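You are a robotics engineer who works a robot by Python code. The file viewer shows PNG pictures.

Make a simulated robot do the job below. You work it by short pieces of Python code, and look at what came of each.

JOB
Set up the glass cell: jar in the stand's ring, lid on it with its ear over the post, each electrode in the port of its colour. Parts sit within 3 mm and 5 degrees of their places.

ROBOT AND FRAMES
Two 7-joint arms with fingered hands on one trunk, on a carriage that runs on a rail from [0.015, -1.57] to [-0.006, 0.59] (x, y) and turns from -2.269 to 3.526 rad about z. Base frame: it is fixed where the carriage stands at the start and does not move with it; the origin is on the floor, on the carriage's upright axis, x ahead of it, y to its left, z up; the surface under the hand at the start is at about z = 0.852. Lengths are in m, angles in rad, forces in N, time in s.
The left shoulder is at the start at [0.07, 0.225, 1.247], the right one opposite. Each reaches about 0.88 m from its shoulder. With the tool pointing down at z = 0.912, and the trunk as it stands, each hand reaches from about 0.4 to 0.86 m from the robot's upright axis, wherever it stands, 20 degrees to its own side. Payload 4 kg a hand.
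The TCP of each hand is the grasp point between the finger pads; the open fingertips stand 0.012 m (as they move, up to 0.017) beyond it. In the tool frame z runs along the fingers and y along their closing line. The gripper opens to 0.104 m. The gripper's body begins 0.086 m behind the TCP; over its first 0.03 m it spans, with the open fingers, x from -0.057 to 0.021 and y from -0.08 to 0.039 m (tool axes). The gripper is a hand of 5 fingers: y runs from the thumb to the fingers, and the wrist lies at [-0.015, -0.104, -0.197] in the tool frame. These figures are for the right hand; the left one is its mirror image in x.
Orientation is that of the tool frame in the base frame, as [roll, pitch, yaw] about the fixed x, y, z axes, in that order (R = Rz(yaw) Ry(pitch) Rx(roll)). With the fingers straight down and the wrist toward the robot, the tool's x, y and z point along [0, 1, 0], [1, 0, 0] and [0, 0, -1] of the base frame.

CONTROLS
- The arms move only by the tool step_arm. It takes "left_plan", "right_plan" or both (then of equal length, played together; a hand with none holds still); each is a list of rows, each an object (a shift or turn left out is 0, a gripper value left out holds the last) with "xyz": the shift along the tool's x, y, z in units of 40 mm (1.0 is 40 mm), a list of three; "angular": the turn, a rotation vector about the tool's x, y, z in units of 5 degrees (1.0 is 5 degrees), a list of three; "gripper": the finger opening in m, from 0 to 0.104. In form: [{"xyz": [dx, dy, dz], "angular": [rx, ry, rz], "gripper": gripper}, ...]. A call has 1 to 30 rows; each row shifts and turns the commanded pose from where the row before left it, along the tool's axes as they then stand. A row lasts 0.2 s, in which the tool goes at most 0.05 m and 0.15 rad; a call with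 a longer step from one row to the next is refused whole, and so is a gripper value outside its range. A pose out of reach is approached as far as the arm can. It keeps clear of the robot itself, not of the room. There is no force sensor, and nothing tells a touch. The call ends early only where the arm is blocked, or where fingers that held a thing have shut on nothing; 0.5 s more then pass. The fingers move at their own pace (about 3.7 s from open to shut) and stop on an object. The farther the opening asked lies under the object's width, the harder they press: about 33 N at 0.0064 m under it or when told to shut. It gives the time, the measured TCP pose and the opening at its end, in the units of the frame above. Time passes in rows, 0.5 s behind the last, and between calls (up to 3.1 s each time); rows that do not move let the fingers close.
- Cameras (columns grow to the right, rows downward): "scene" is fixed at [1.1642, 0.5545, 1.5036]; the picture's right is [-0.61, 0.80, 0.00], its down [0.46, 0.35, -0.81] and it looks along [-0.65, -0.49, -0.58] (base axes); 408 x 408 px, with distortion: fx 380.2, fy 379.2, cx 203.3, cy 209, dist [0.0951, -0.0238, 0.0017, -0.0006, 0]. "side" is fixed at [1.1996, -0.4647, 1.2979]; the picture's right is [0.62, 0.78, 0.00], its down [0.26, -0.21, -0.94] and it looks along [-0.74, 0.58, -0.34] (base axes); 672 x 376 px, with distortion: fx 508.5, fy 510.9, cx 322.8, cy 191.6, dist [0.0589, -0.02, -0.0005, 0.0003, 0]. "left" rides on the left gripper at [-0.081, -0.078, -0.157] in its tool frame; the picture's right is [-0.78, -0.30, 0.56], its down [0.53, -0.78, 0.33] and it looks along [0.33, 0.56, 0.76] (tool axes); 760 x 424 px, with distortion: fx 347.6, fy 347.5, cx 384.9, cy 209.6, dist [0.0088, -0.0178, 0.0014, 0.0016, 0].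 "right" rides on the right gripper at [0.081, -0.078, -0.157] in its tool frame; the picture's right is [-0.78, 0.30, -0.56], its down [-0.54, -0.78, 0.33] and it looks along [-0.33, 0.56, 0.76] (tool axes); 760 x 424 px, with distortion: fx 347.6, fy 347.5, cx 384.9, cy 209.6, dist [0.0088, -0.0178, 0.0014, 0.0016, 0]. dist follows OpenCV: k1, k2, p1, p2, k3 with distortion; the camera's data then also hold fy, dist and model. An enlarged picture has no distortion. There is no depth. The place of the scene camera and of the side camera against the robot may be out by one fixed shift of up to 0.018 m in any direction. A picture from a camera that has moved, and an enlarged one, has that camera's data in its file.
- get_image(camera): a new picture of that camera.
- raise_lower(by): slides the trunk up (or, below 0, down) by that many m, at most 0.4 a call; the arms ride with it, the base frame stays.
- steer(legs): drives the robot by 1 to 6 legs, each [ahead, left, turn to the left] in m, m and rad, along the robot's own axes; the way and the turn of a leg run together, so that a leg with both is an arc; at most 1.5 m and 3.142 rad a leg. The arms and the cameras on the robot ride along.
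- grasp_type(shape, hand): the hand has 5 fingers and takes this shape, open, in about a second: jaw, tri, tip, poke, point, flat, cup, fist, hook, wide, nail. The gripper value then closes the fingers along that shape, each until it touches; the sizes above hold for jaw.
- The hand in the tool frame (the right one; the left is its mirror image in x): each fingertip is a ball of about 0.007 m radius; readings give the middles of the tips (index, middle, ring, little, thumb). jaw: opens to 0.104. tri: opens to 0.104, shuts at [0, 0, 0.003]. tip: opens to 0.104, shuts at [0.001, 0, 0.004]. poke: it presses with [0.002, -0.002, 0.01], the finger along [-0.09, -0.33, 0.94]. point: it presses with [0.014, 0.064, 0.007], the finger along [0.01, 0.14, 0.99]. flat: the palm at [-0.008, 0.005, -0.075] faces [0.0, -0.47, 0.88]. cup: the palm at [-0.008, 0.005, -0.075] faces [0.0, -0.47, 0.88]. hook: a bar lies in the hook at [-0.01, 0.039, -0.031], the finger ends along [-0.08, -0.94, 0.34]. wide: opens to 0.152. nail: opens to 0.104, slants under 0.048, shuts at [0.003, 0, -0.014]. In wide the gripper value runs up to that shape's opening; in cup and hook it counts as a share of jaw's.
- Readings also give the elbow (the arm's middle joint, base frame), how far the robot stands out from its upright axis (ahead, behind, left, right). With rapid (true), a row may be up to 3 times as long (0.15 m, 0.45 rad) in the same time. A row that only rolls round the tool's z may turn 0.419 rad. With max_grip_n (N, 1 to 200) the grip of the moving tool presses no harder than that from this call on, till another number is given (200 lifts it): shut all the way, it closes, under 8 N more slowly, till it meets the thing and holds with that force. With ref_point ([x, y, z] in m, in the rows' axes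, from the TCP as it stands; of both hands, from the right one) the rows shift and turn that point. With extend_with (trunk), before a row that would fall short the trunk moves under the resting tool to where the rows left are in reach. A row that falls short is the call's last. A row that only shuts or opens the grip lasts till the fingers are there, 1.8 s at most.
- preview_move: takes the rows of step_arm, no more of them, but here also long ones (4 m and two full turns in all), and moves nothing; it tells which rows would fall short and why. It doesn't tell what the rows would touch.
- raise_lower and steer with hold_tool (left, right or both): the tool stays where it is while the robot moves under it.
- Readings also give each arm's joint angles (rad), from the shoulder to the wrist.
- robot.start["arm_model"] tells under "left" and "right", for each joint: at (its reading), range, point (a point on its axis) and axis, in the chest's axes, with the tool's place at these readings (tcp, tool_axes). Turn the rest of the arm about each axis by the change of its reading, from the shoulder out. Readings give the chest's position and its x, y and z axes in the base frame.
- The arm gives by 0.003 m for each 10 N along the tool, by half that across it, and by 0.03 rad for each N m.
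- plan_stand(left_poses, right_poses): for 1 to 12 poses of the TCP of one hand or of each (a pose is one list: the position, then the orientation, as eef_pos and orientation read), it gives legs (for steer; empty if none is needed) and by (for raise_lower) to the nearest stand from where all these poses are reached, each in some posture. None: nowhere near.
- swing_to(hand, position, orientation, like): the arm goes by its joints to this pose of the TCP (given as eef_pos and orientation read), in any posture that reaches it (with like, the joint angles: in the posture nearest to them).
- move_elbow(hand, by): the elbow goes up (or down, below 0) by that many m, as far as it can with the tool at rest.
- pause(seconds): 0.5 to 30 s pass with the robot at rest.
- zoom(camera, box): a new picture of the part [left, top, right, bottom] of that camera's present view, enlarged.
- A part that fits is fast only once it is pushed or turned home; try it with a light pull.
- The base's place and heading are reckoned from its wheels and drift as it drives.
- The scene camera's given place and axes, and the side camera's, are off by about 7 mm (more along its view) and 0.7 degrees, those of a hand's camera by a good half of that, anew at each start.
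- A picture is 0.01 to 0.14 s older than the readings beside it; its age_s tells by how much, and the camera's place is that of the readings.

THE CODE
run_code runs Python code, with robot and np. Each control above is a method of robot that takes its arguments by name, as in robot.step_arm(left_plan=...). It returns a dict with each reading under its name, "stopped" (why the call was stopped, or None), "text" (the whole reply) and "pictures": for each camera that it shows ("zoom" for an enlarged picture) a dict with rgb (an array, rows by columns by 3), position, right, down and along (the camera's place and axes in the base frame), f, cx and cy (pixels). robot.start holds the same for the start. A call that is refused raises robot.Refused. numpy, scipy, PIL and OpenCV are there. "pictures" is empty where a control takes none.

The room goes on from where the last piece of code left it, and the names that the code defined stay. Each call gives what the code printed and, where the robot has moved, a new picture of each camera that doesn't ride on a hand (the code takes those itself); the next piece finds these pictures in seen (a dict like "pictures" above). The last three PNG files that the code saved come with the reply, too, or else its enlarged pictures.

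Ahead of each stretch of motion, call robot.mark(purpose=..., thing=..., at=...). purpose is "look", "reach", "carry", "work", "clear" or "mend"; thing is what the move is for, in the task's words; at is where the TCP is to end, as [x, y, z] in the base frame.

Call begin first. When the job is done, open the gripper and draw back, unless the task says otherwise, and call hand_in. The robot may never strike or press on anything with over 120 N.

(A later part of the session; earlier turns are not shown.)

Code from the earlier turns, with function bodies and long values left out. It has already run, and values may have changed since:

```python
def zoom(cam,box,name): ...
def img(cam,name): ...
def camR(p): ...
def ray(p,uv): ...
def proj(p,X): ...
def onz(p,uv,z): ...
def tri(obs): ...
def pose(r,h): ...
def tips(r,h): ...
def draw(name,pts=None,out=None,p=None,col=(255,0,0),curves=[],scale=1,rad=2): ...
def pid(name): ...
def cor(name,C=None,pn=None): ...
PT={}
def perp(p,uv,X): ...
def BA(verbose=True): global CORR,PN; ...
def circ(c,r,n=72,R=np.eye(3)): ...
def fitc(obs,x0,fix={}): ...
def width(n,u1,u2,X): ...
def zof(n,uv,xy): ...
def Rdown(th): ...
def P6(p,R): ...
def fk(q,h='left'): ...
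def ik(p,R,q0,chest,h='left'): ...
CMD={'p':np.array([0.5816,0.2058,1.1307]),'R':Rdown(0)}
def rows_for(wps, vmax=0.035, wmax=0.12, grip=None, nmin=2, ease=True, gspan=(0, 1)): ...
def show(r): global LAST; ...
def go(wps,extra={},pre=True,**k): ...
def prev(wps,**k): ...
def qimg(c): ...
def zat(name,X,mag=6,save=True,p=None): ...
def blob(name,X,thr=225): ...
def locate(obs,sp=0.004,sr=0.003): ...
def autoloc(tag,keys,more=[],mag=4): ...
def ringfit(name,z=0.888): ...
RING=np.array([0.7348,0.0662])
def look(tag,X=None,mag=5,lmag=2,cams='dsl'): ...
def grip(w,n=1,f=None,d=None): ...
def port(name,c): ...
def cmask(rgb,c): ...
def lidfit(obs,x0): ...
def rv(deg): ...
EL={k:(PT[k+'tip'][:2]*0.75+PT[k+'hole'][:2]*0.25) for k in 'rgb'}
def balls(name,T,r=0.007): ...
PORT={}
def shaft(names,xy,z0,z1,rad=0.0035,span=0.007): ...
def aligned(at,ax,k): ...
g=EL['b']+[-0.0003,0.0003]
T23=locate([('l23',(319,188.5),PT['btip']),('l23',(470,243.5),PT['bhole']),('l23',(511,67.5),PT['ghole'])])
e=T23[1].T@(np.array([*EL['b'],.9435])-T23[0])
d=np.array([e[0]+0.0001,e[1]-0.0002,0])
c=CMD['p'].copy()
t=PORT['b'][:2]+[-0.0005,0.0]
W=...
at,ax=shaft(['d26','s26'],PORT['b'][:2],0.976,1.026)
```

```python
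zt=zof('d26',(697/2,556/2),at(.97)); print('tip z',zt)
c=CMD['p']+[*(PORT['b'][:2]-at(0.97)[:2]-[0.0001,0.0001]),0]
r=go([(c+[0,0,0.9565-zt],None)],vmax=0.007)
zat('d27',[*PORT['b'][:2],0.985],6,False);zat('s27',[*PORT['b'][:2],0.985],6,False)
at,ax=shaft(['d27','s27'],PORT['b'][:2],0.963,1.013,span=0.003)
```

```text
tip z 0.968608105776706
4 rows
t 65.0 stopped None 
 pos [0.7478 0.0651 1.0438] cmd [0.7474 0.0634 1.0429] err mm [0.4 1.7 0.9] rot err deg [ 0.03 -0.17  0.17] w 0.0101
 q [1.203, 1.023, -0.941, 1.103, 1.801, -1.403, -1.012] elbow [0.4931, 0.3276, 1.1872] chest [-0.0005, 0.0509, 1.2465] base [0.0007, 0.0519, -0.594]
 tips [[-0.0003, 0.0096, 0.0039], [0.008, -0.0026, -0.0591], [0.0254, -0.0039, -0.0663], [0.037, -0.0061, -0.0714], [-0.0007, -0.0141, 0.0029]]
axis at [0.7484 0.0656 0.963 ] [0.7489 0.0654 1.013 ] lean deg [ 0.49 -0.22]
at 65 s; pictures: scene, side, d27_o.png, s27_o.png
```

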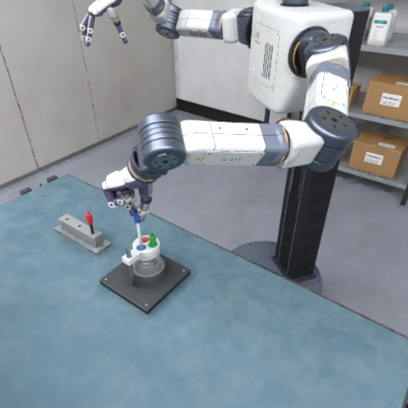

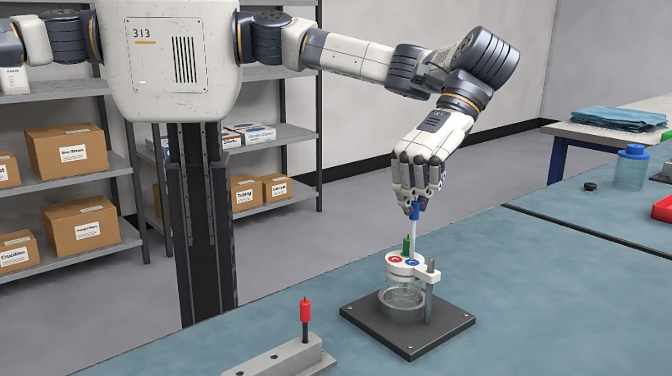

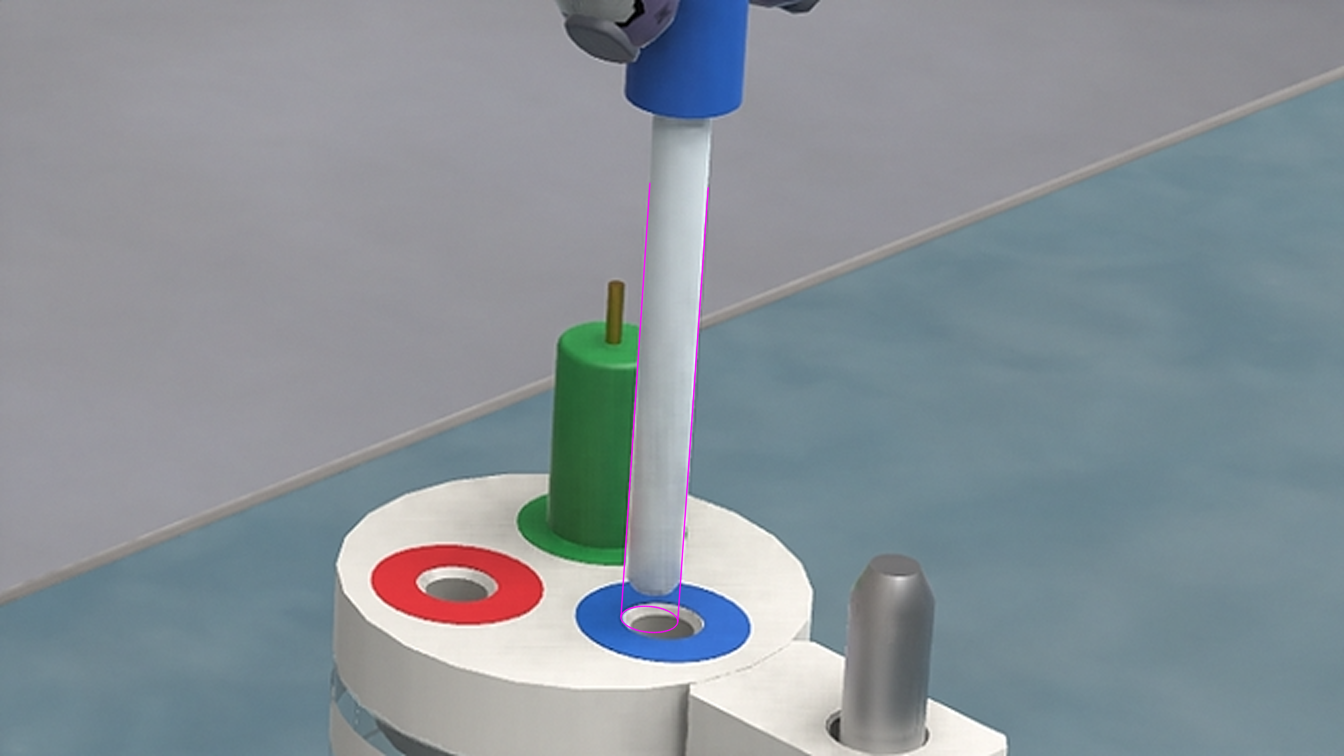

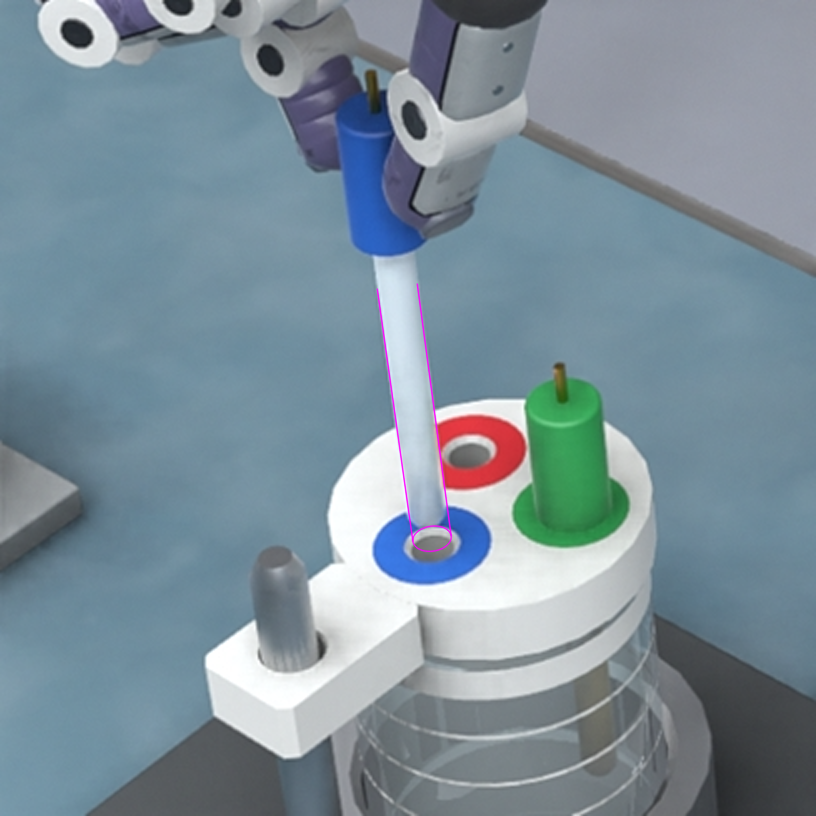

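```python
zb=zof('d27',(684/2,98/2),at(1.02)); print('cap bottom',zb)
c=CMD['p']+[0.0007,0.0009,0]; ZE=c[2]+0.9537-zb
r=go([(c+[0,0,-0.002],None),(c+[0,0,-0.022],None)],vmax=0.006)
zat('l28',[*PORT['b'][:2],0.975],2.2)
zat('d28',[*PORT['b'][:2],0.975],6,False);zat('s28',[*PORT['b'][:2],0.975],6,False)
at,ax=shaft(['d28','s28'],PORT['b'][:2],0.958,0.992,span=0.003)
```

```text
cap bottom 1.0243693748218572
6 rows
t 66.5 stopped None 
 pos [0.7474 0.0643 1.0201] cmd [0.7481 0.0643 1.0209] err mm [-0.7 -0.  -0.8] rot err deg [ 0.03 -0.17  0.05] w 0.0101
 q [1.154, 1.021, -0.937, 1.1, 1.803, -1.365, -1.038] elbow [0.4908, 0.3271, 1.1782] chest [-0.0005, 0.0508, 1.2465] base [0.0007, 0.052, -0.594]
 tips [[-0.0003, 0.0096, 0.0039], [0.008, -0.0026, -0.0591], [0.0254, -0.0039, -0.0663], [0.037, -0.0061, -0.0714], [-0.0007, -0.0141, 0.0029]]
axis at [0.7489 0.0663 0.958 ] [0.7488 0.0661 0.992 ] lean deg [-0.22 -0.39]
at 67 s; pictures: scene, side, l28.png, d28_o.png, s28_o.png
```

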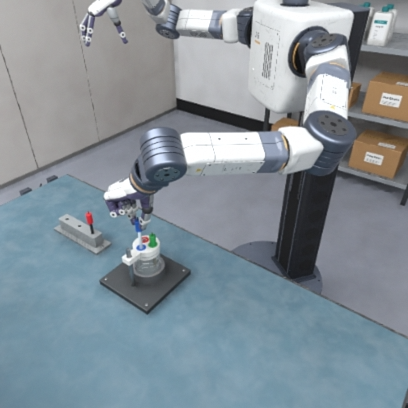

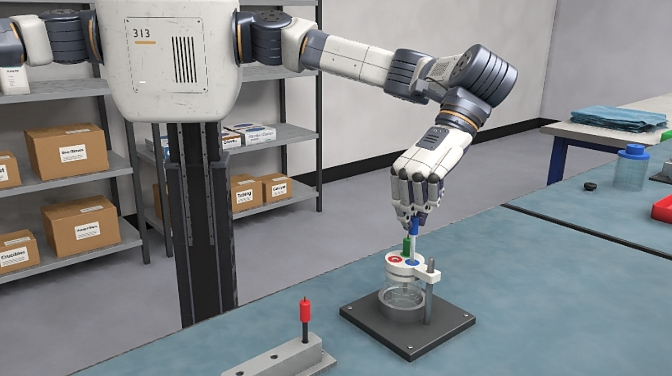

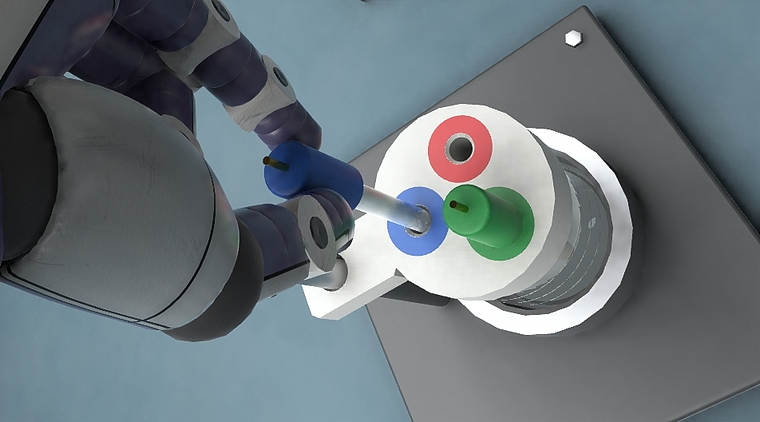

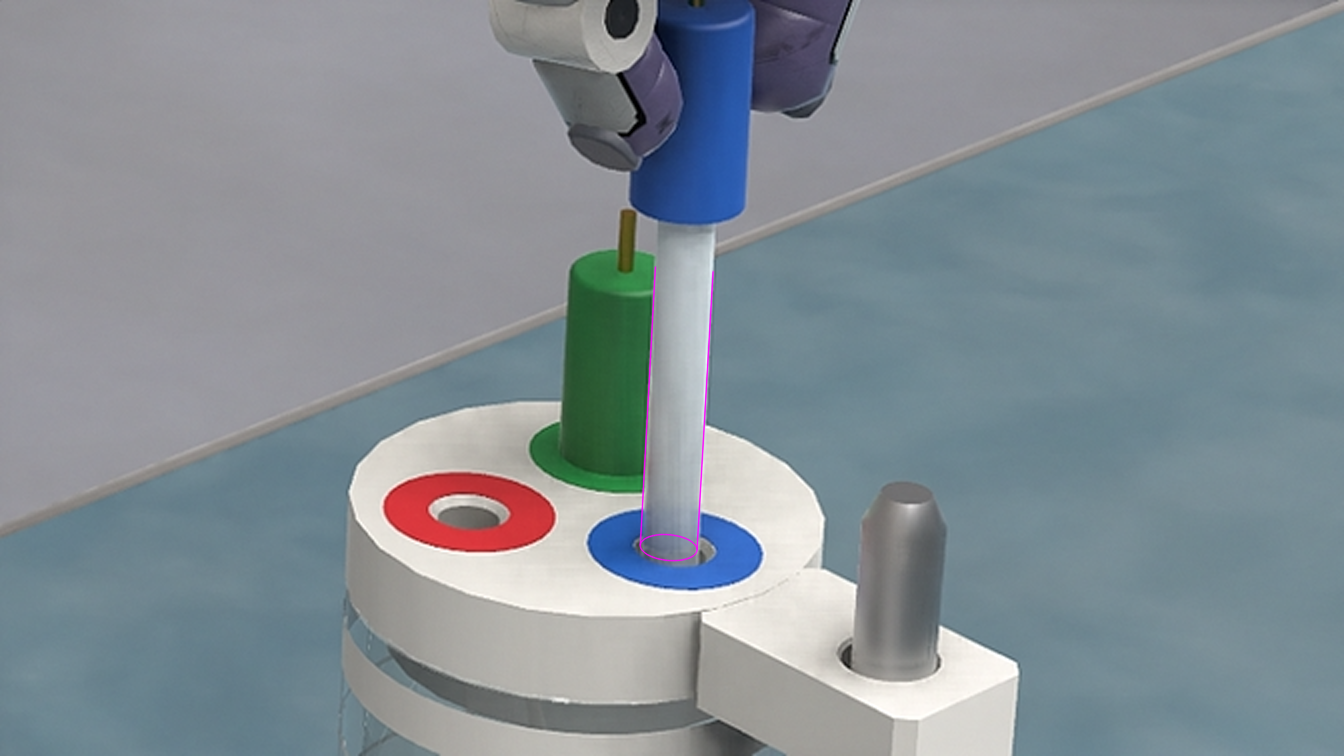

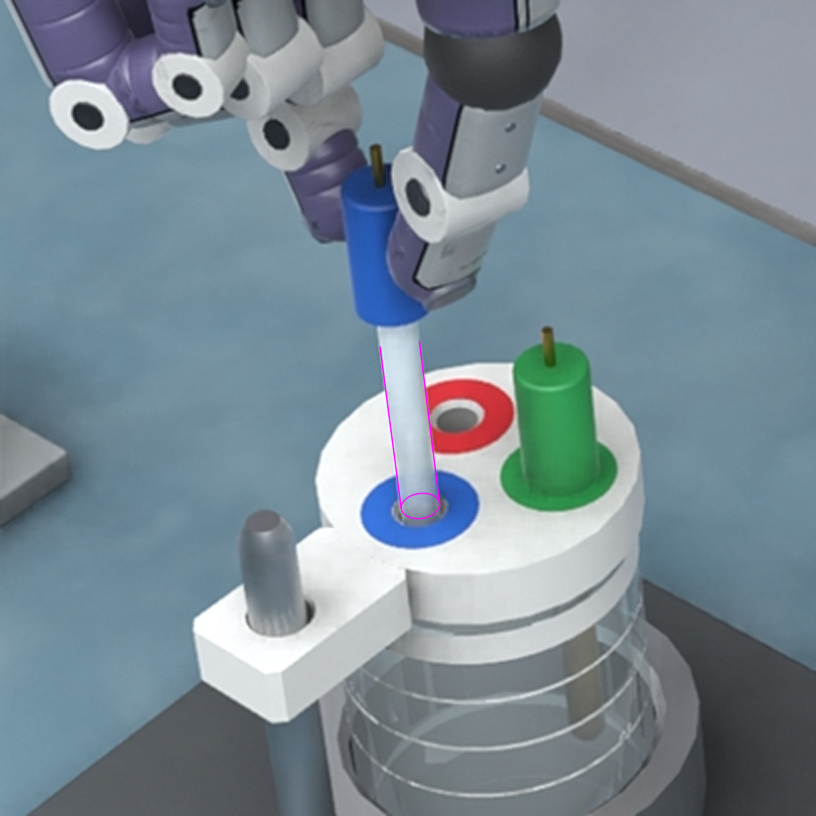

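```python
zb=zof('d28',(688/2,204/2),at(1.0)); print('cap bottom',zb)
c=CMD['p']+[0.0005,0.0007,0.9537-zb-0.001]
r=go([(c,None)],vmax=0.011)
look('29',[*PORT['b'][:2],0.96],mag=6,lmag=2.5)
```

```text
cap bottom 1.0006182991062635
7 rows
t 68.2 stopped None 
 pos [0.7478 0.0649 0.9726] cmd [0.7486 0.065  0.973 ] err mm [-0.8 -0.1 -0.4] rot err deg [-0.1  -0.28  0.17] w 0.0101
 q [1.075, 1.004, -0.951, 1.068, 1.819, -1.285, -1.105] elbow [0.4894, 0.3273, 1.1645] chest [-0.0016, 0.051, 1.2464] base [0.0007, 0.052, -0.594]
 tips [[-0.0003, 0.0096, 0.0039], [0.008, -0.0026, -0.0591], [0.0254, -0.0039, -0.0663], [0.037, -0.0061, -0.0714], [-0.0007, -0.0141, 0.0029]]
at 68 s; pictures: scene, side, d29.png, s29.png, l29.png
```

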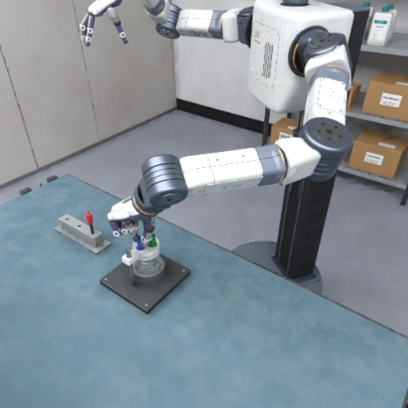

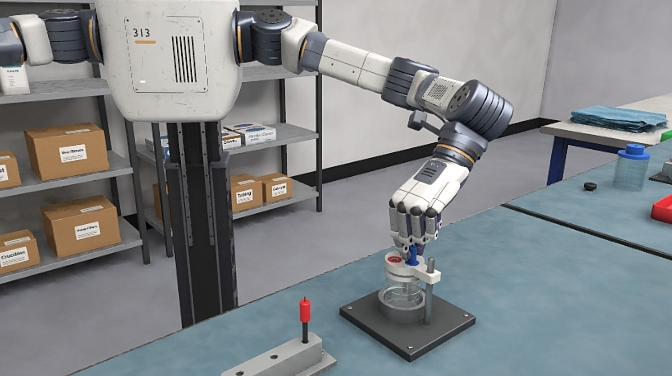

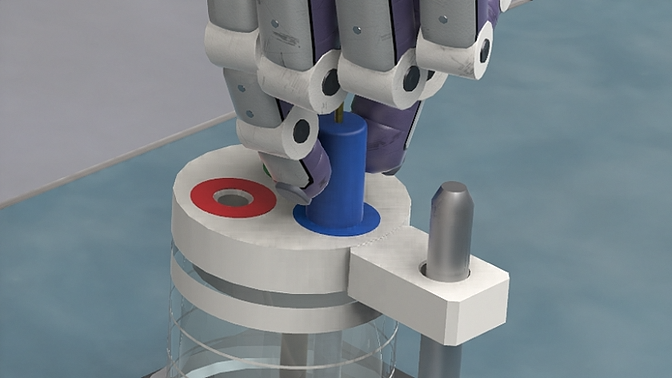

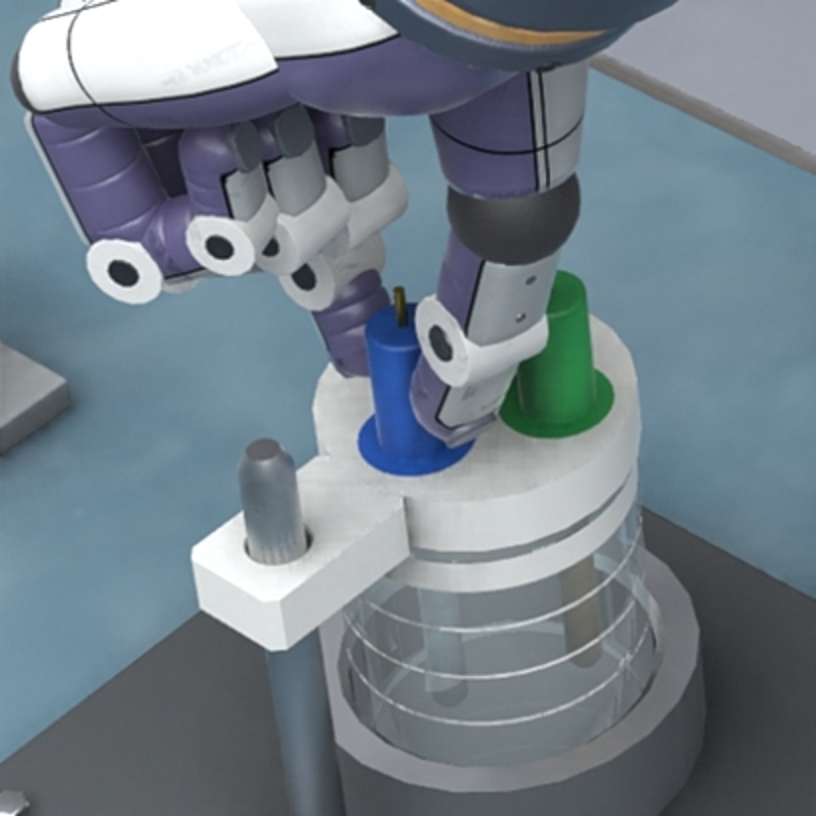

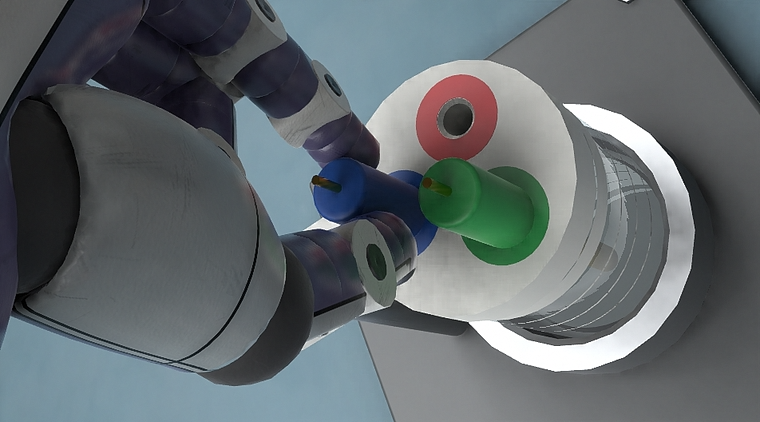

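```python
print('blue pin top',zof('s29',(398.5/2,289/2),PORT['b']))
c=CMD['p'].copy()
robot.mark(purpose='clear',thing='blue electrode',at=[float(c[0]),float(c[1]),float(c[2])])
grip(0.028,1)
robot.mark(purpose='reach',thing='red electrode',at=[*map(float,EL['r']),0.948])
g=EL['r']+[0,-0.0005]
W=[([c[0],c[1],1.003],None),([c[0],c[1]-0.02,1.022],-86),([*(g+[0,0.025]),1.003],-35),([*g,0.975],-30),([*g,0.949],-30)]
r=go(W,vmax=0.03)
look('30',[*EL['r'],0.935],mag=5,lmag=2.5)
```

```text
blue pin top 0.9887550401771226
t 69.5 stopped None 
 pos [0.7479 0.0647 0.9711] cmd [0.7486 0.065  0.973 ] err mm [-0.7 -0.3 -1.9] rot err deg [ 0.03 -0.17  0.17] w 0.0301
 q [1.073, 1.002, -0.951, 1.068, 1.819, -1.283, -1.105] elbow [0.4894, 0.3273, 1.1645] chest [-0.0015, 0.0508, 1.2463] base [0.0006, 0.0519, -0.594]
 tips [[-0.0003, 0.0211, 0.004], [0.0077, -0.0043, -0.0509], [0.0245, -0.0063, -0.0571], [0.0371, -0.0072, -0.0642], [0.0003, -0.023, 0.0034]]
14 rows
t 72.9 stopped None 
 pos [ 0.7396 -0.1234  0.9482] cmd [ 0.7368 -0.1245  0.949 ] err mm [ 2.8  1.1 -0.8] rot err deg [ 0.15 -0.19 -0.18] w 0.0302
 q [1.171, 0.707, -1.211, 1.321, 0.838, -1.073, 0.733] elbow [0.51, 0.2238, 1.148] chest [-0.0016, 0.0507, 1.2461] base [0.0006, 0.0519, -0.596]
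 tips [[-0.0003, 0.0211, 0.004], [0.0093, -0.0037, -0.0467], [0.0248, -0.0069, -0.0552], [0.0371, -0.0078, -0.0617], [0.0003, -0.023, 0.0034]]
at 73 s; pictures: scene, side, d30.png, s30.png, l30.png
```

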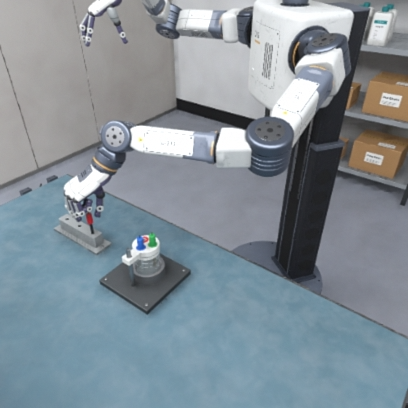

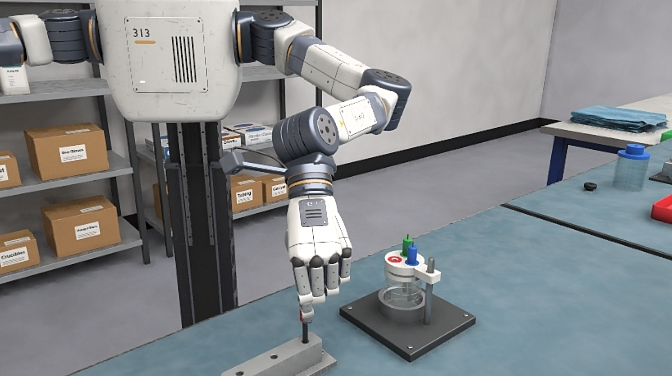

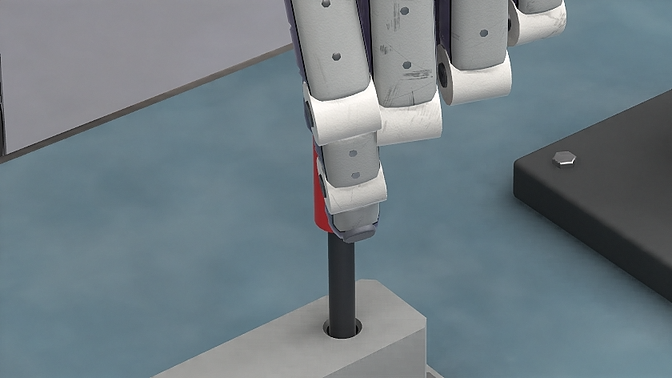

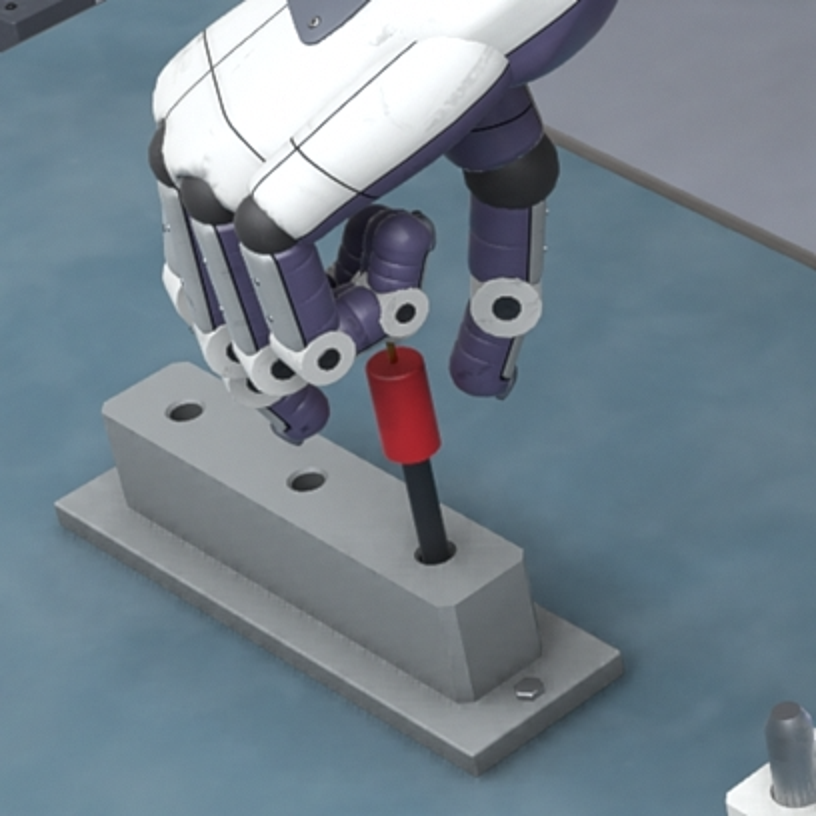

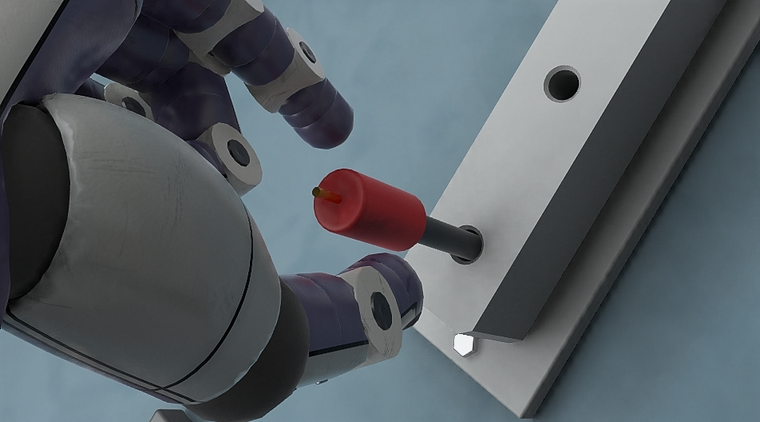

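```python
T30=locate([('l30',(316,191),PT['rtip']),('l30',(466,245),PT['rhole']),('l30',(562,83.5),PT['bhole']),('l30',(463.5,345),PT['rbolt'])])
e=T30[1].T@(np.array([*EL['r'],.9435])-T30[0]); print('cap in tool',e)
zat('d31',[*RING,.955],6,False)
X=onz(cor('d31'),port('d31','r'),0.9537); print('red port',X,X-PORT['r'])
d=np.array([e[0]+0.0001,e[1]-0.0002,0]); assert np.linalg.norm(d)<0.004
grip(0.006,1,9,CMD['R']@d)
look('32',[*EL['r'],0.935],mag=5,lmag=2.5)
```

```text
located TCP [ 0.7389 -0.1236  0.9477] minus cmd [ 2.1  1.  -1.3] rot-cmd [-0.11 -0.28 -0.08] res [0.23 0.17 0.09 0.26]
cap in tool [-0.0015 -0.0016  0.0042]
red port [0.7266 0.0531 0.9537] [ 0.0002 -0.0007 -0.    ]
t 73.7 stopped None 
 pos [ 0.7362 -0.124   0.9481] cmd [ 0.7345 -0.1248  0.949 ] err mm [ 1.7  0.8 -0.9] rot err deg [ 0.15 -0.19 -0.18] w 0.0133
 q [1.168, 0.71, -1.211, 1.333, 0.833, -1.079, 0.742] elbow [0.5091, 0.2316, 1.1469] chest [-0.0015, 0.0509, 1.2461] base [0.0006, 0.052, -0.594]
 tips [[-0.0011, 0.0129, 0.003], [0.0093, -0.0037, -0.0467], [0.0248, -0.0069, -0.0552], [0.0353, -0.0074, -0.0618], [-0.0005, -0.0147, 0.0025]]
at 74 s; pictures: scene, side, d32.png, s32.png, l32.png
```

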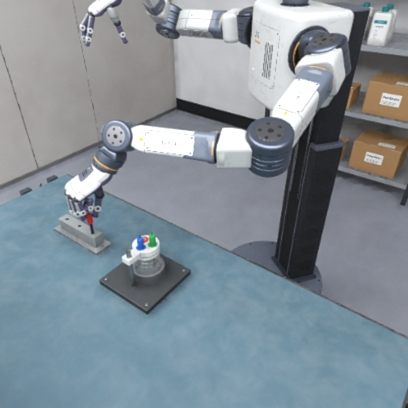

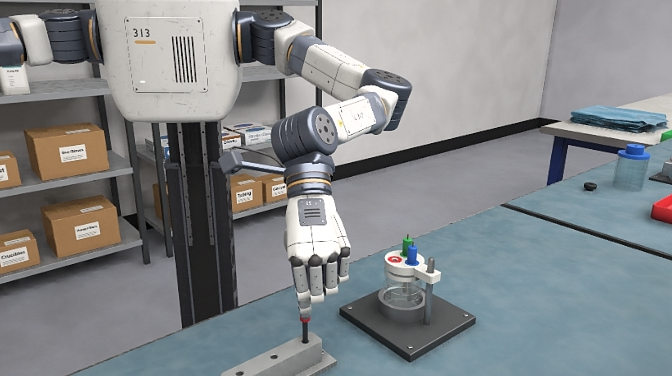

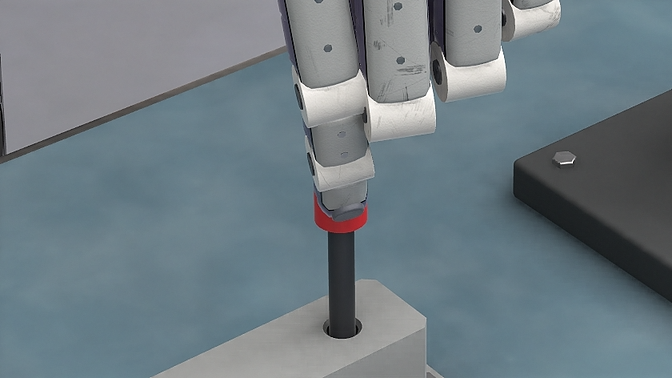

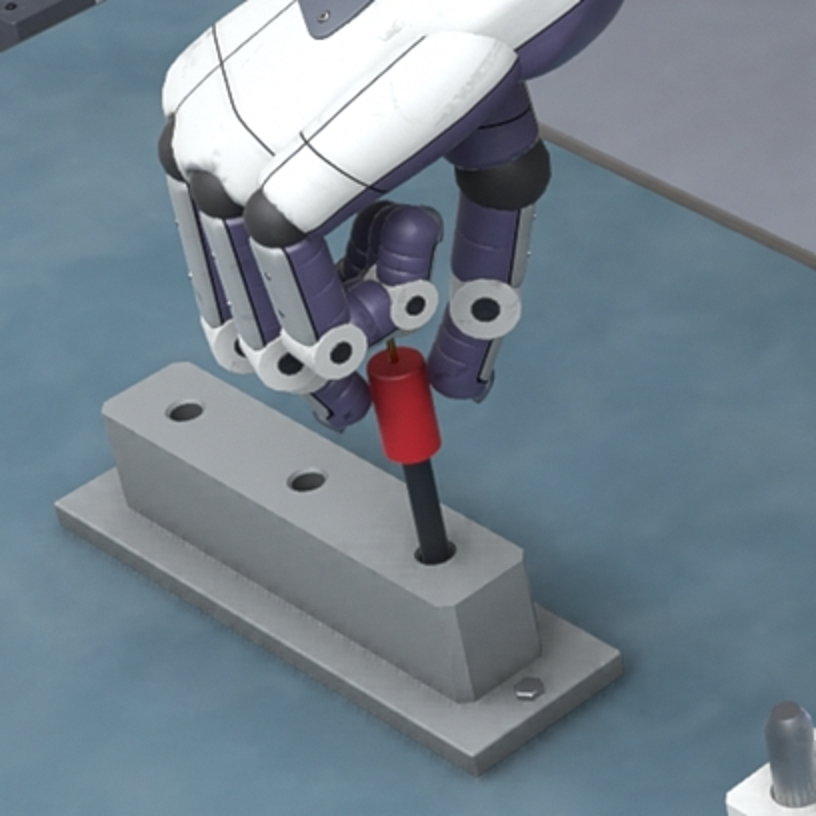

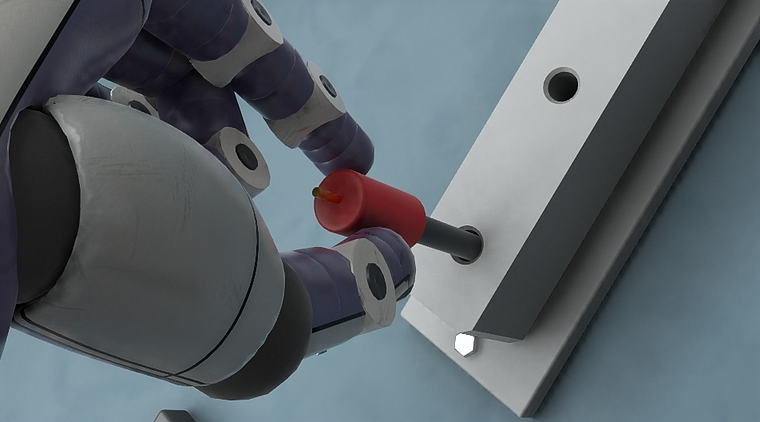

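```python
r=robot.pause(seconds=0.6); show(r)
look('33',[*EL['r'],0.935],mag=5,lmag=2.5,cams='sl')
```

```text
t 74.3 stopped None 
 pos [ 0.7363 -0.124   0.9482] cmd [ 0.7345 -0.1248  0.949 ] err mm [ 1.8  0.8 -0.8] rot err deg [ 0.15 -0.19 -0.18] w 0.0104
 q [1.169, 0.71, -1.211, 1.333, 0.833, -1.079, 0.742] elbow [0.5091, 0.2316, 1.1469] chest [-0.0014, 0.0508, 1.2461] base [0.0006, 0.052, -0.594]
 tips [[-0.0019, 0.0099, 0.0045], [0.0087, -0.004, -0.0503], [0.0256, -0.0075, -0.0584], [0.0354, -0.0075, -0.0633], [0.0002, -0.0141, 0.0029]]
at 74 s; pictures: scene, side, s33.png, l33.png
```

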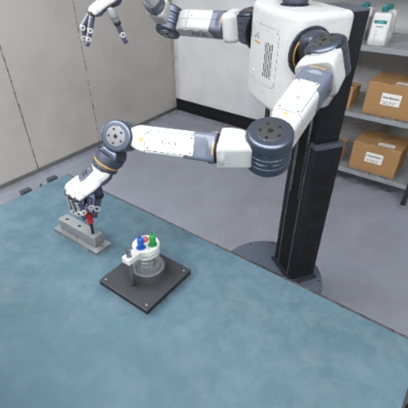

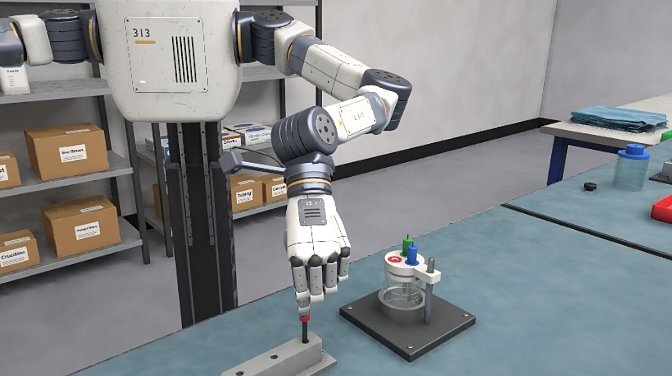

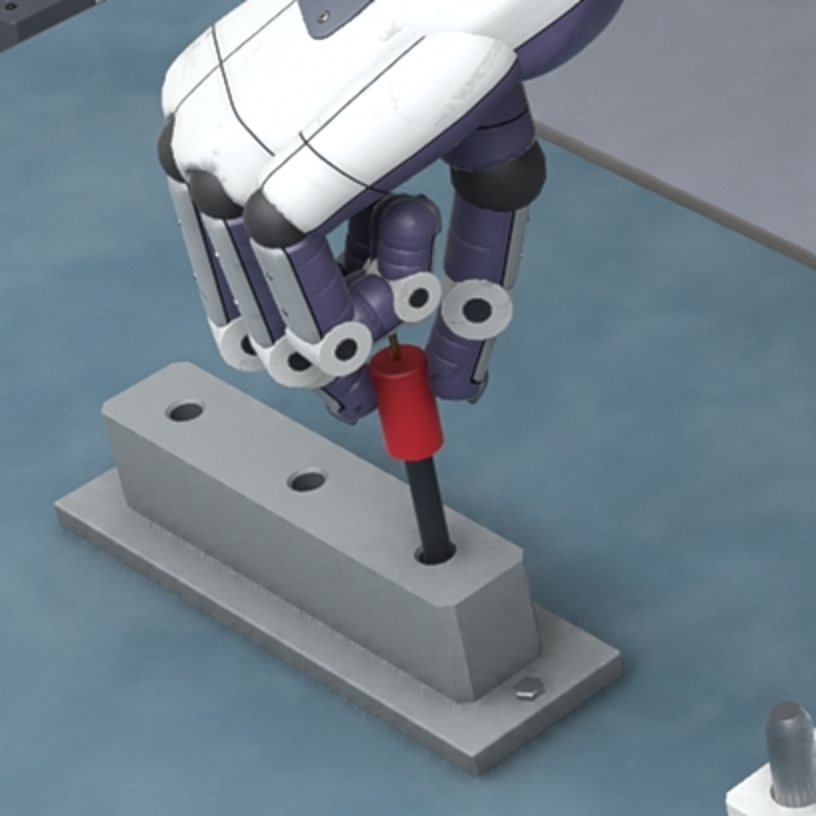

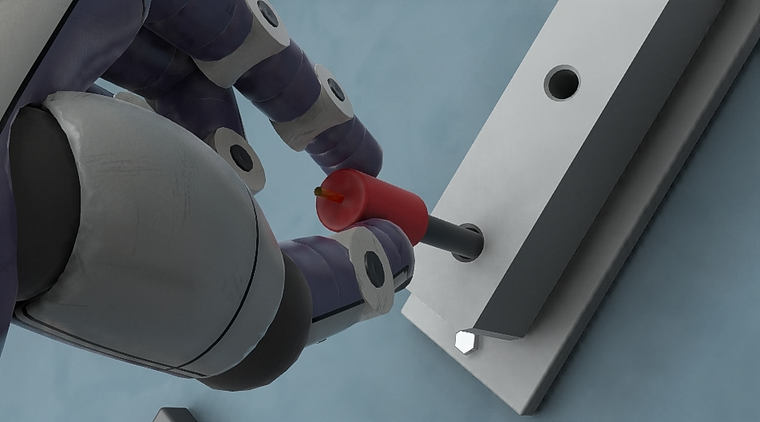

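```python
PORT['r']=np.array([0.7264,0.0533,0.9537])
c=CMD['p'].copy(); t=PORT['r'][:2]+[-0.0002,-0.0012]
robot.mark(purpose='carry',thing='red electrode',at=[*map(float,PORT['r'][:2]),0.976])
W=[([c[0],c[1],0.998],None),([c[0]-0.001,c[1]+0.025,1.048],None),([t[0],t[1]-0.07,1.072],None),([t[0],t[1]-0.02,1.067],None),([*t,1.055],None)]
r=go(W,vmax=0.024)
zat('l34',[*PORT['r'][:2],1.0],2.2)
zat('d34',[*PORT['r'][:2],0.992],6,False);zat('s34',[*PORT['r'][:2],0.992],6,False)
at,ax=shaft(['d34','s34'],PORT['r'][:2],0.974,1.022)
```

```text
14 rows
t 77.5 stopped None 
 pos [0.7274 0.0526 1.056 ] cmd [0.7262 0.0521 1.055 ] err mm [1.2 0.5 1. ] rot err deg [ 0.15 -0.19 -0.24] w 0.0085
 q [1.178, 1.21, -1.059, 1.702, 1.119, -1.168, 0.56] elbow [0.4695, 0.382, 1.2018] chest [-0.0015, 0.051, 1.2469] base [0.0007, 0.0519, -0.594]
 tips [[-0.0005, 0.0095, 0.0039], [0.0087, -0.002, -0.059], [0.0255, -0.0038, -0.0653], [0.0368, -0.0045, -0.0707], [0.0001, -0.0127, 0.0036]]
axis at [0.7253 0.0551 0.974 ] [0.7263 0.0545 1.022 ] lean deg [ 1.21 -0.79]
at 78 s; pictures: scene, side, l34.png, d34_o.png, s34_o.png
```

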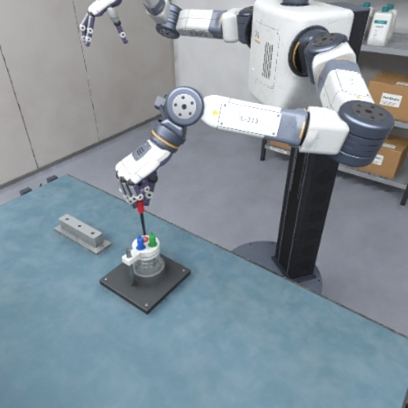

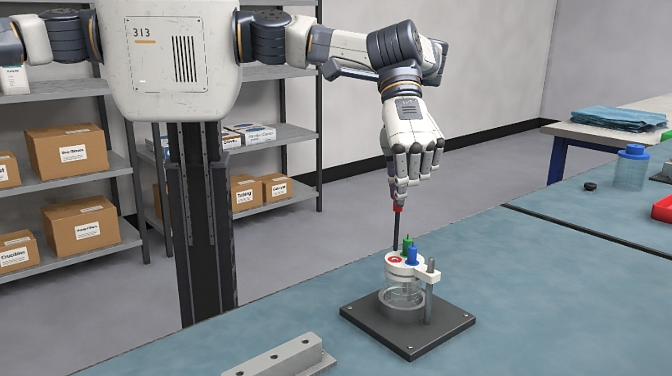

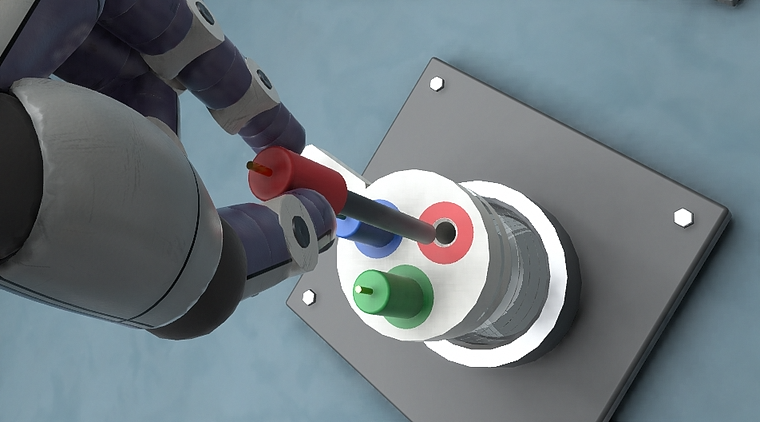

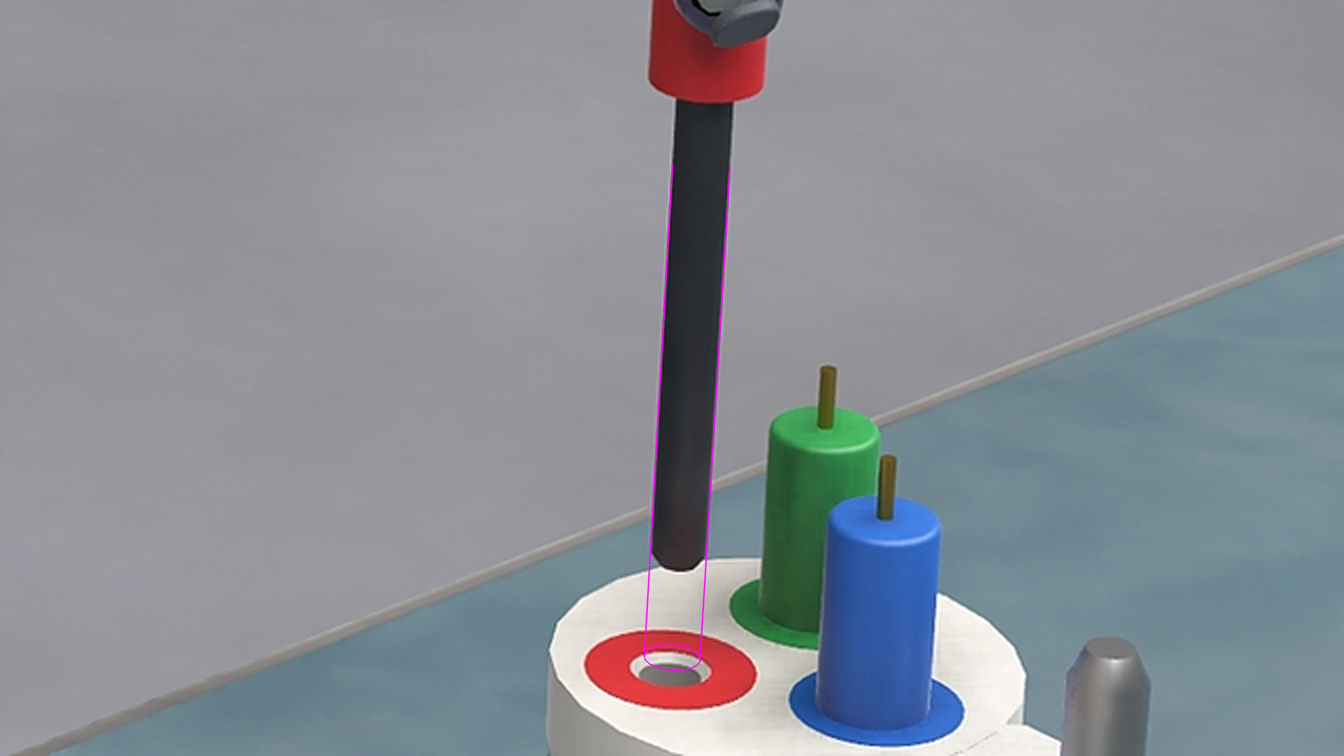

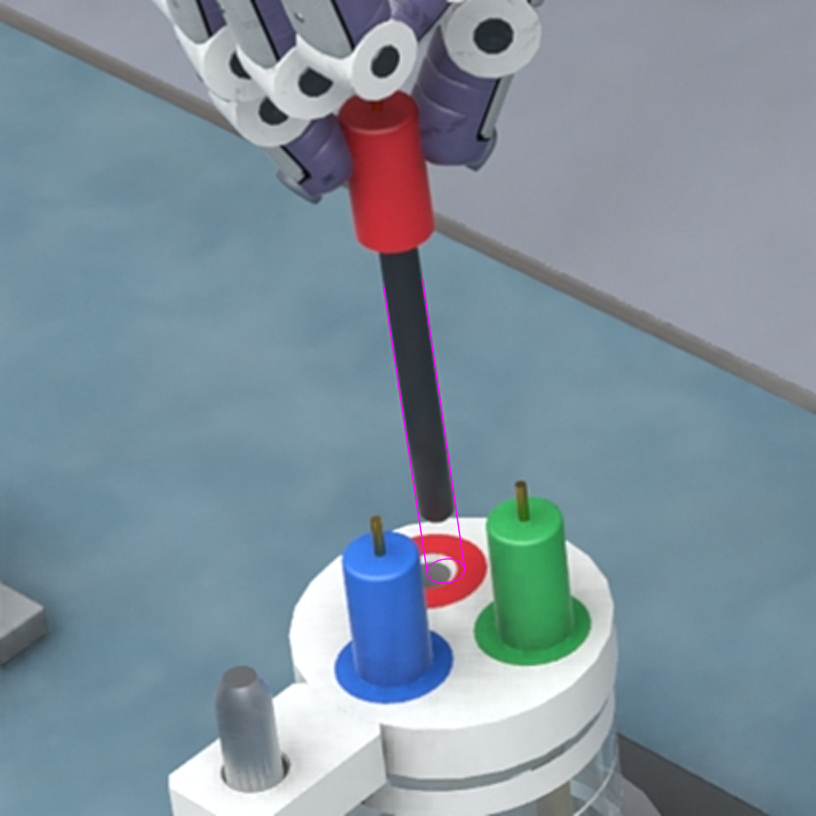

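```python
X=onz(cor('d34'),port('d34','r'),0.9537); print(X,tri([(cor('d34'),port('d34','r')),(cor('s34'),(431.5/2-.25,570/2-.25))]))
zt=zof('d34',(679/2,562/2),at(.97)); print('tip z',zt)
c,Rn=aligned(at,ax,'r'); print(c-CMD['p'])
r=go([(c+[0,0,-0.007],Rn),(c+[0,0,-0.027],None)],vmax=0.005,wmax=0.015)
zat('l35',[*PORT['r'][:2],0.975],2.2)
zat('d35',[*PORT['r'][:2],0.975],6,False);zat('s35',[*PORT['r'][:2],0.975],6,False)
at,ax=shaft(['d35','s35'],PORT['r'][:2],0.962,0.997,span=0.004)
```

```text
[0.7269 0.053  0.9537] (array([0.7265, 0.0532, 0.9536]), array([0.152, 0.152]))
tip z 0.9672639571500461
[-0.0006 -0.0007  0.    ]
8 rows
t 79.5 stopped None 
 pos [0.7256 0.0514 1.0263] cmd [0.7256 0.0514 1.028 ] err mm [ 0.   0.  -1.7] rot err deg [ 0.02  0.23 -0.13] w 0.0085
 q [1.114, 1.218, -1.073, 1.71, 1.073, -1.082, 0.595] elbow [0.4624, 0.3865, 1.1991] chest [-0.0015, 0.0509, 1.2469] base [0.0006, 0.052, -0.594]
 tips [[-0.0005, 0.0095, 0.0039], [0.0087, -0.002, -0.059], [0.0255, -0.0038, -0.0653], [0.0368, -0.0045, -0.0707], [0.0001, -0.0127, 0.0036]]
axis at [0.7267 0.0525 0.962 ] [0.7266 0.0521 0.997 ] lean deg [-0.1  -0.73]
at 80 s; pictures: scene, side, l35.png, d35_o.png, s35_o.png
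```

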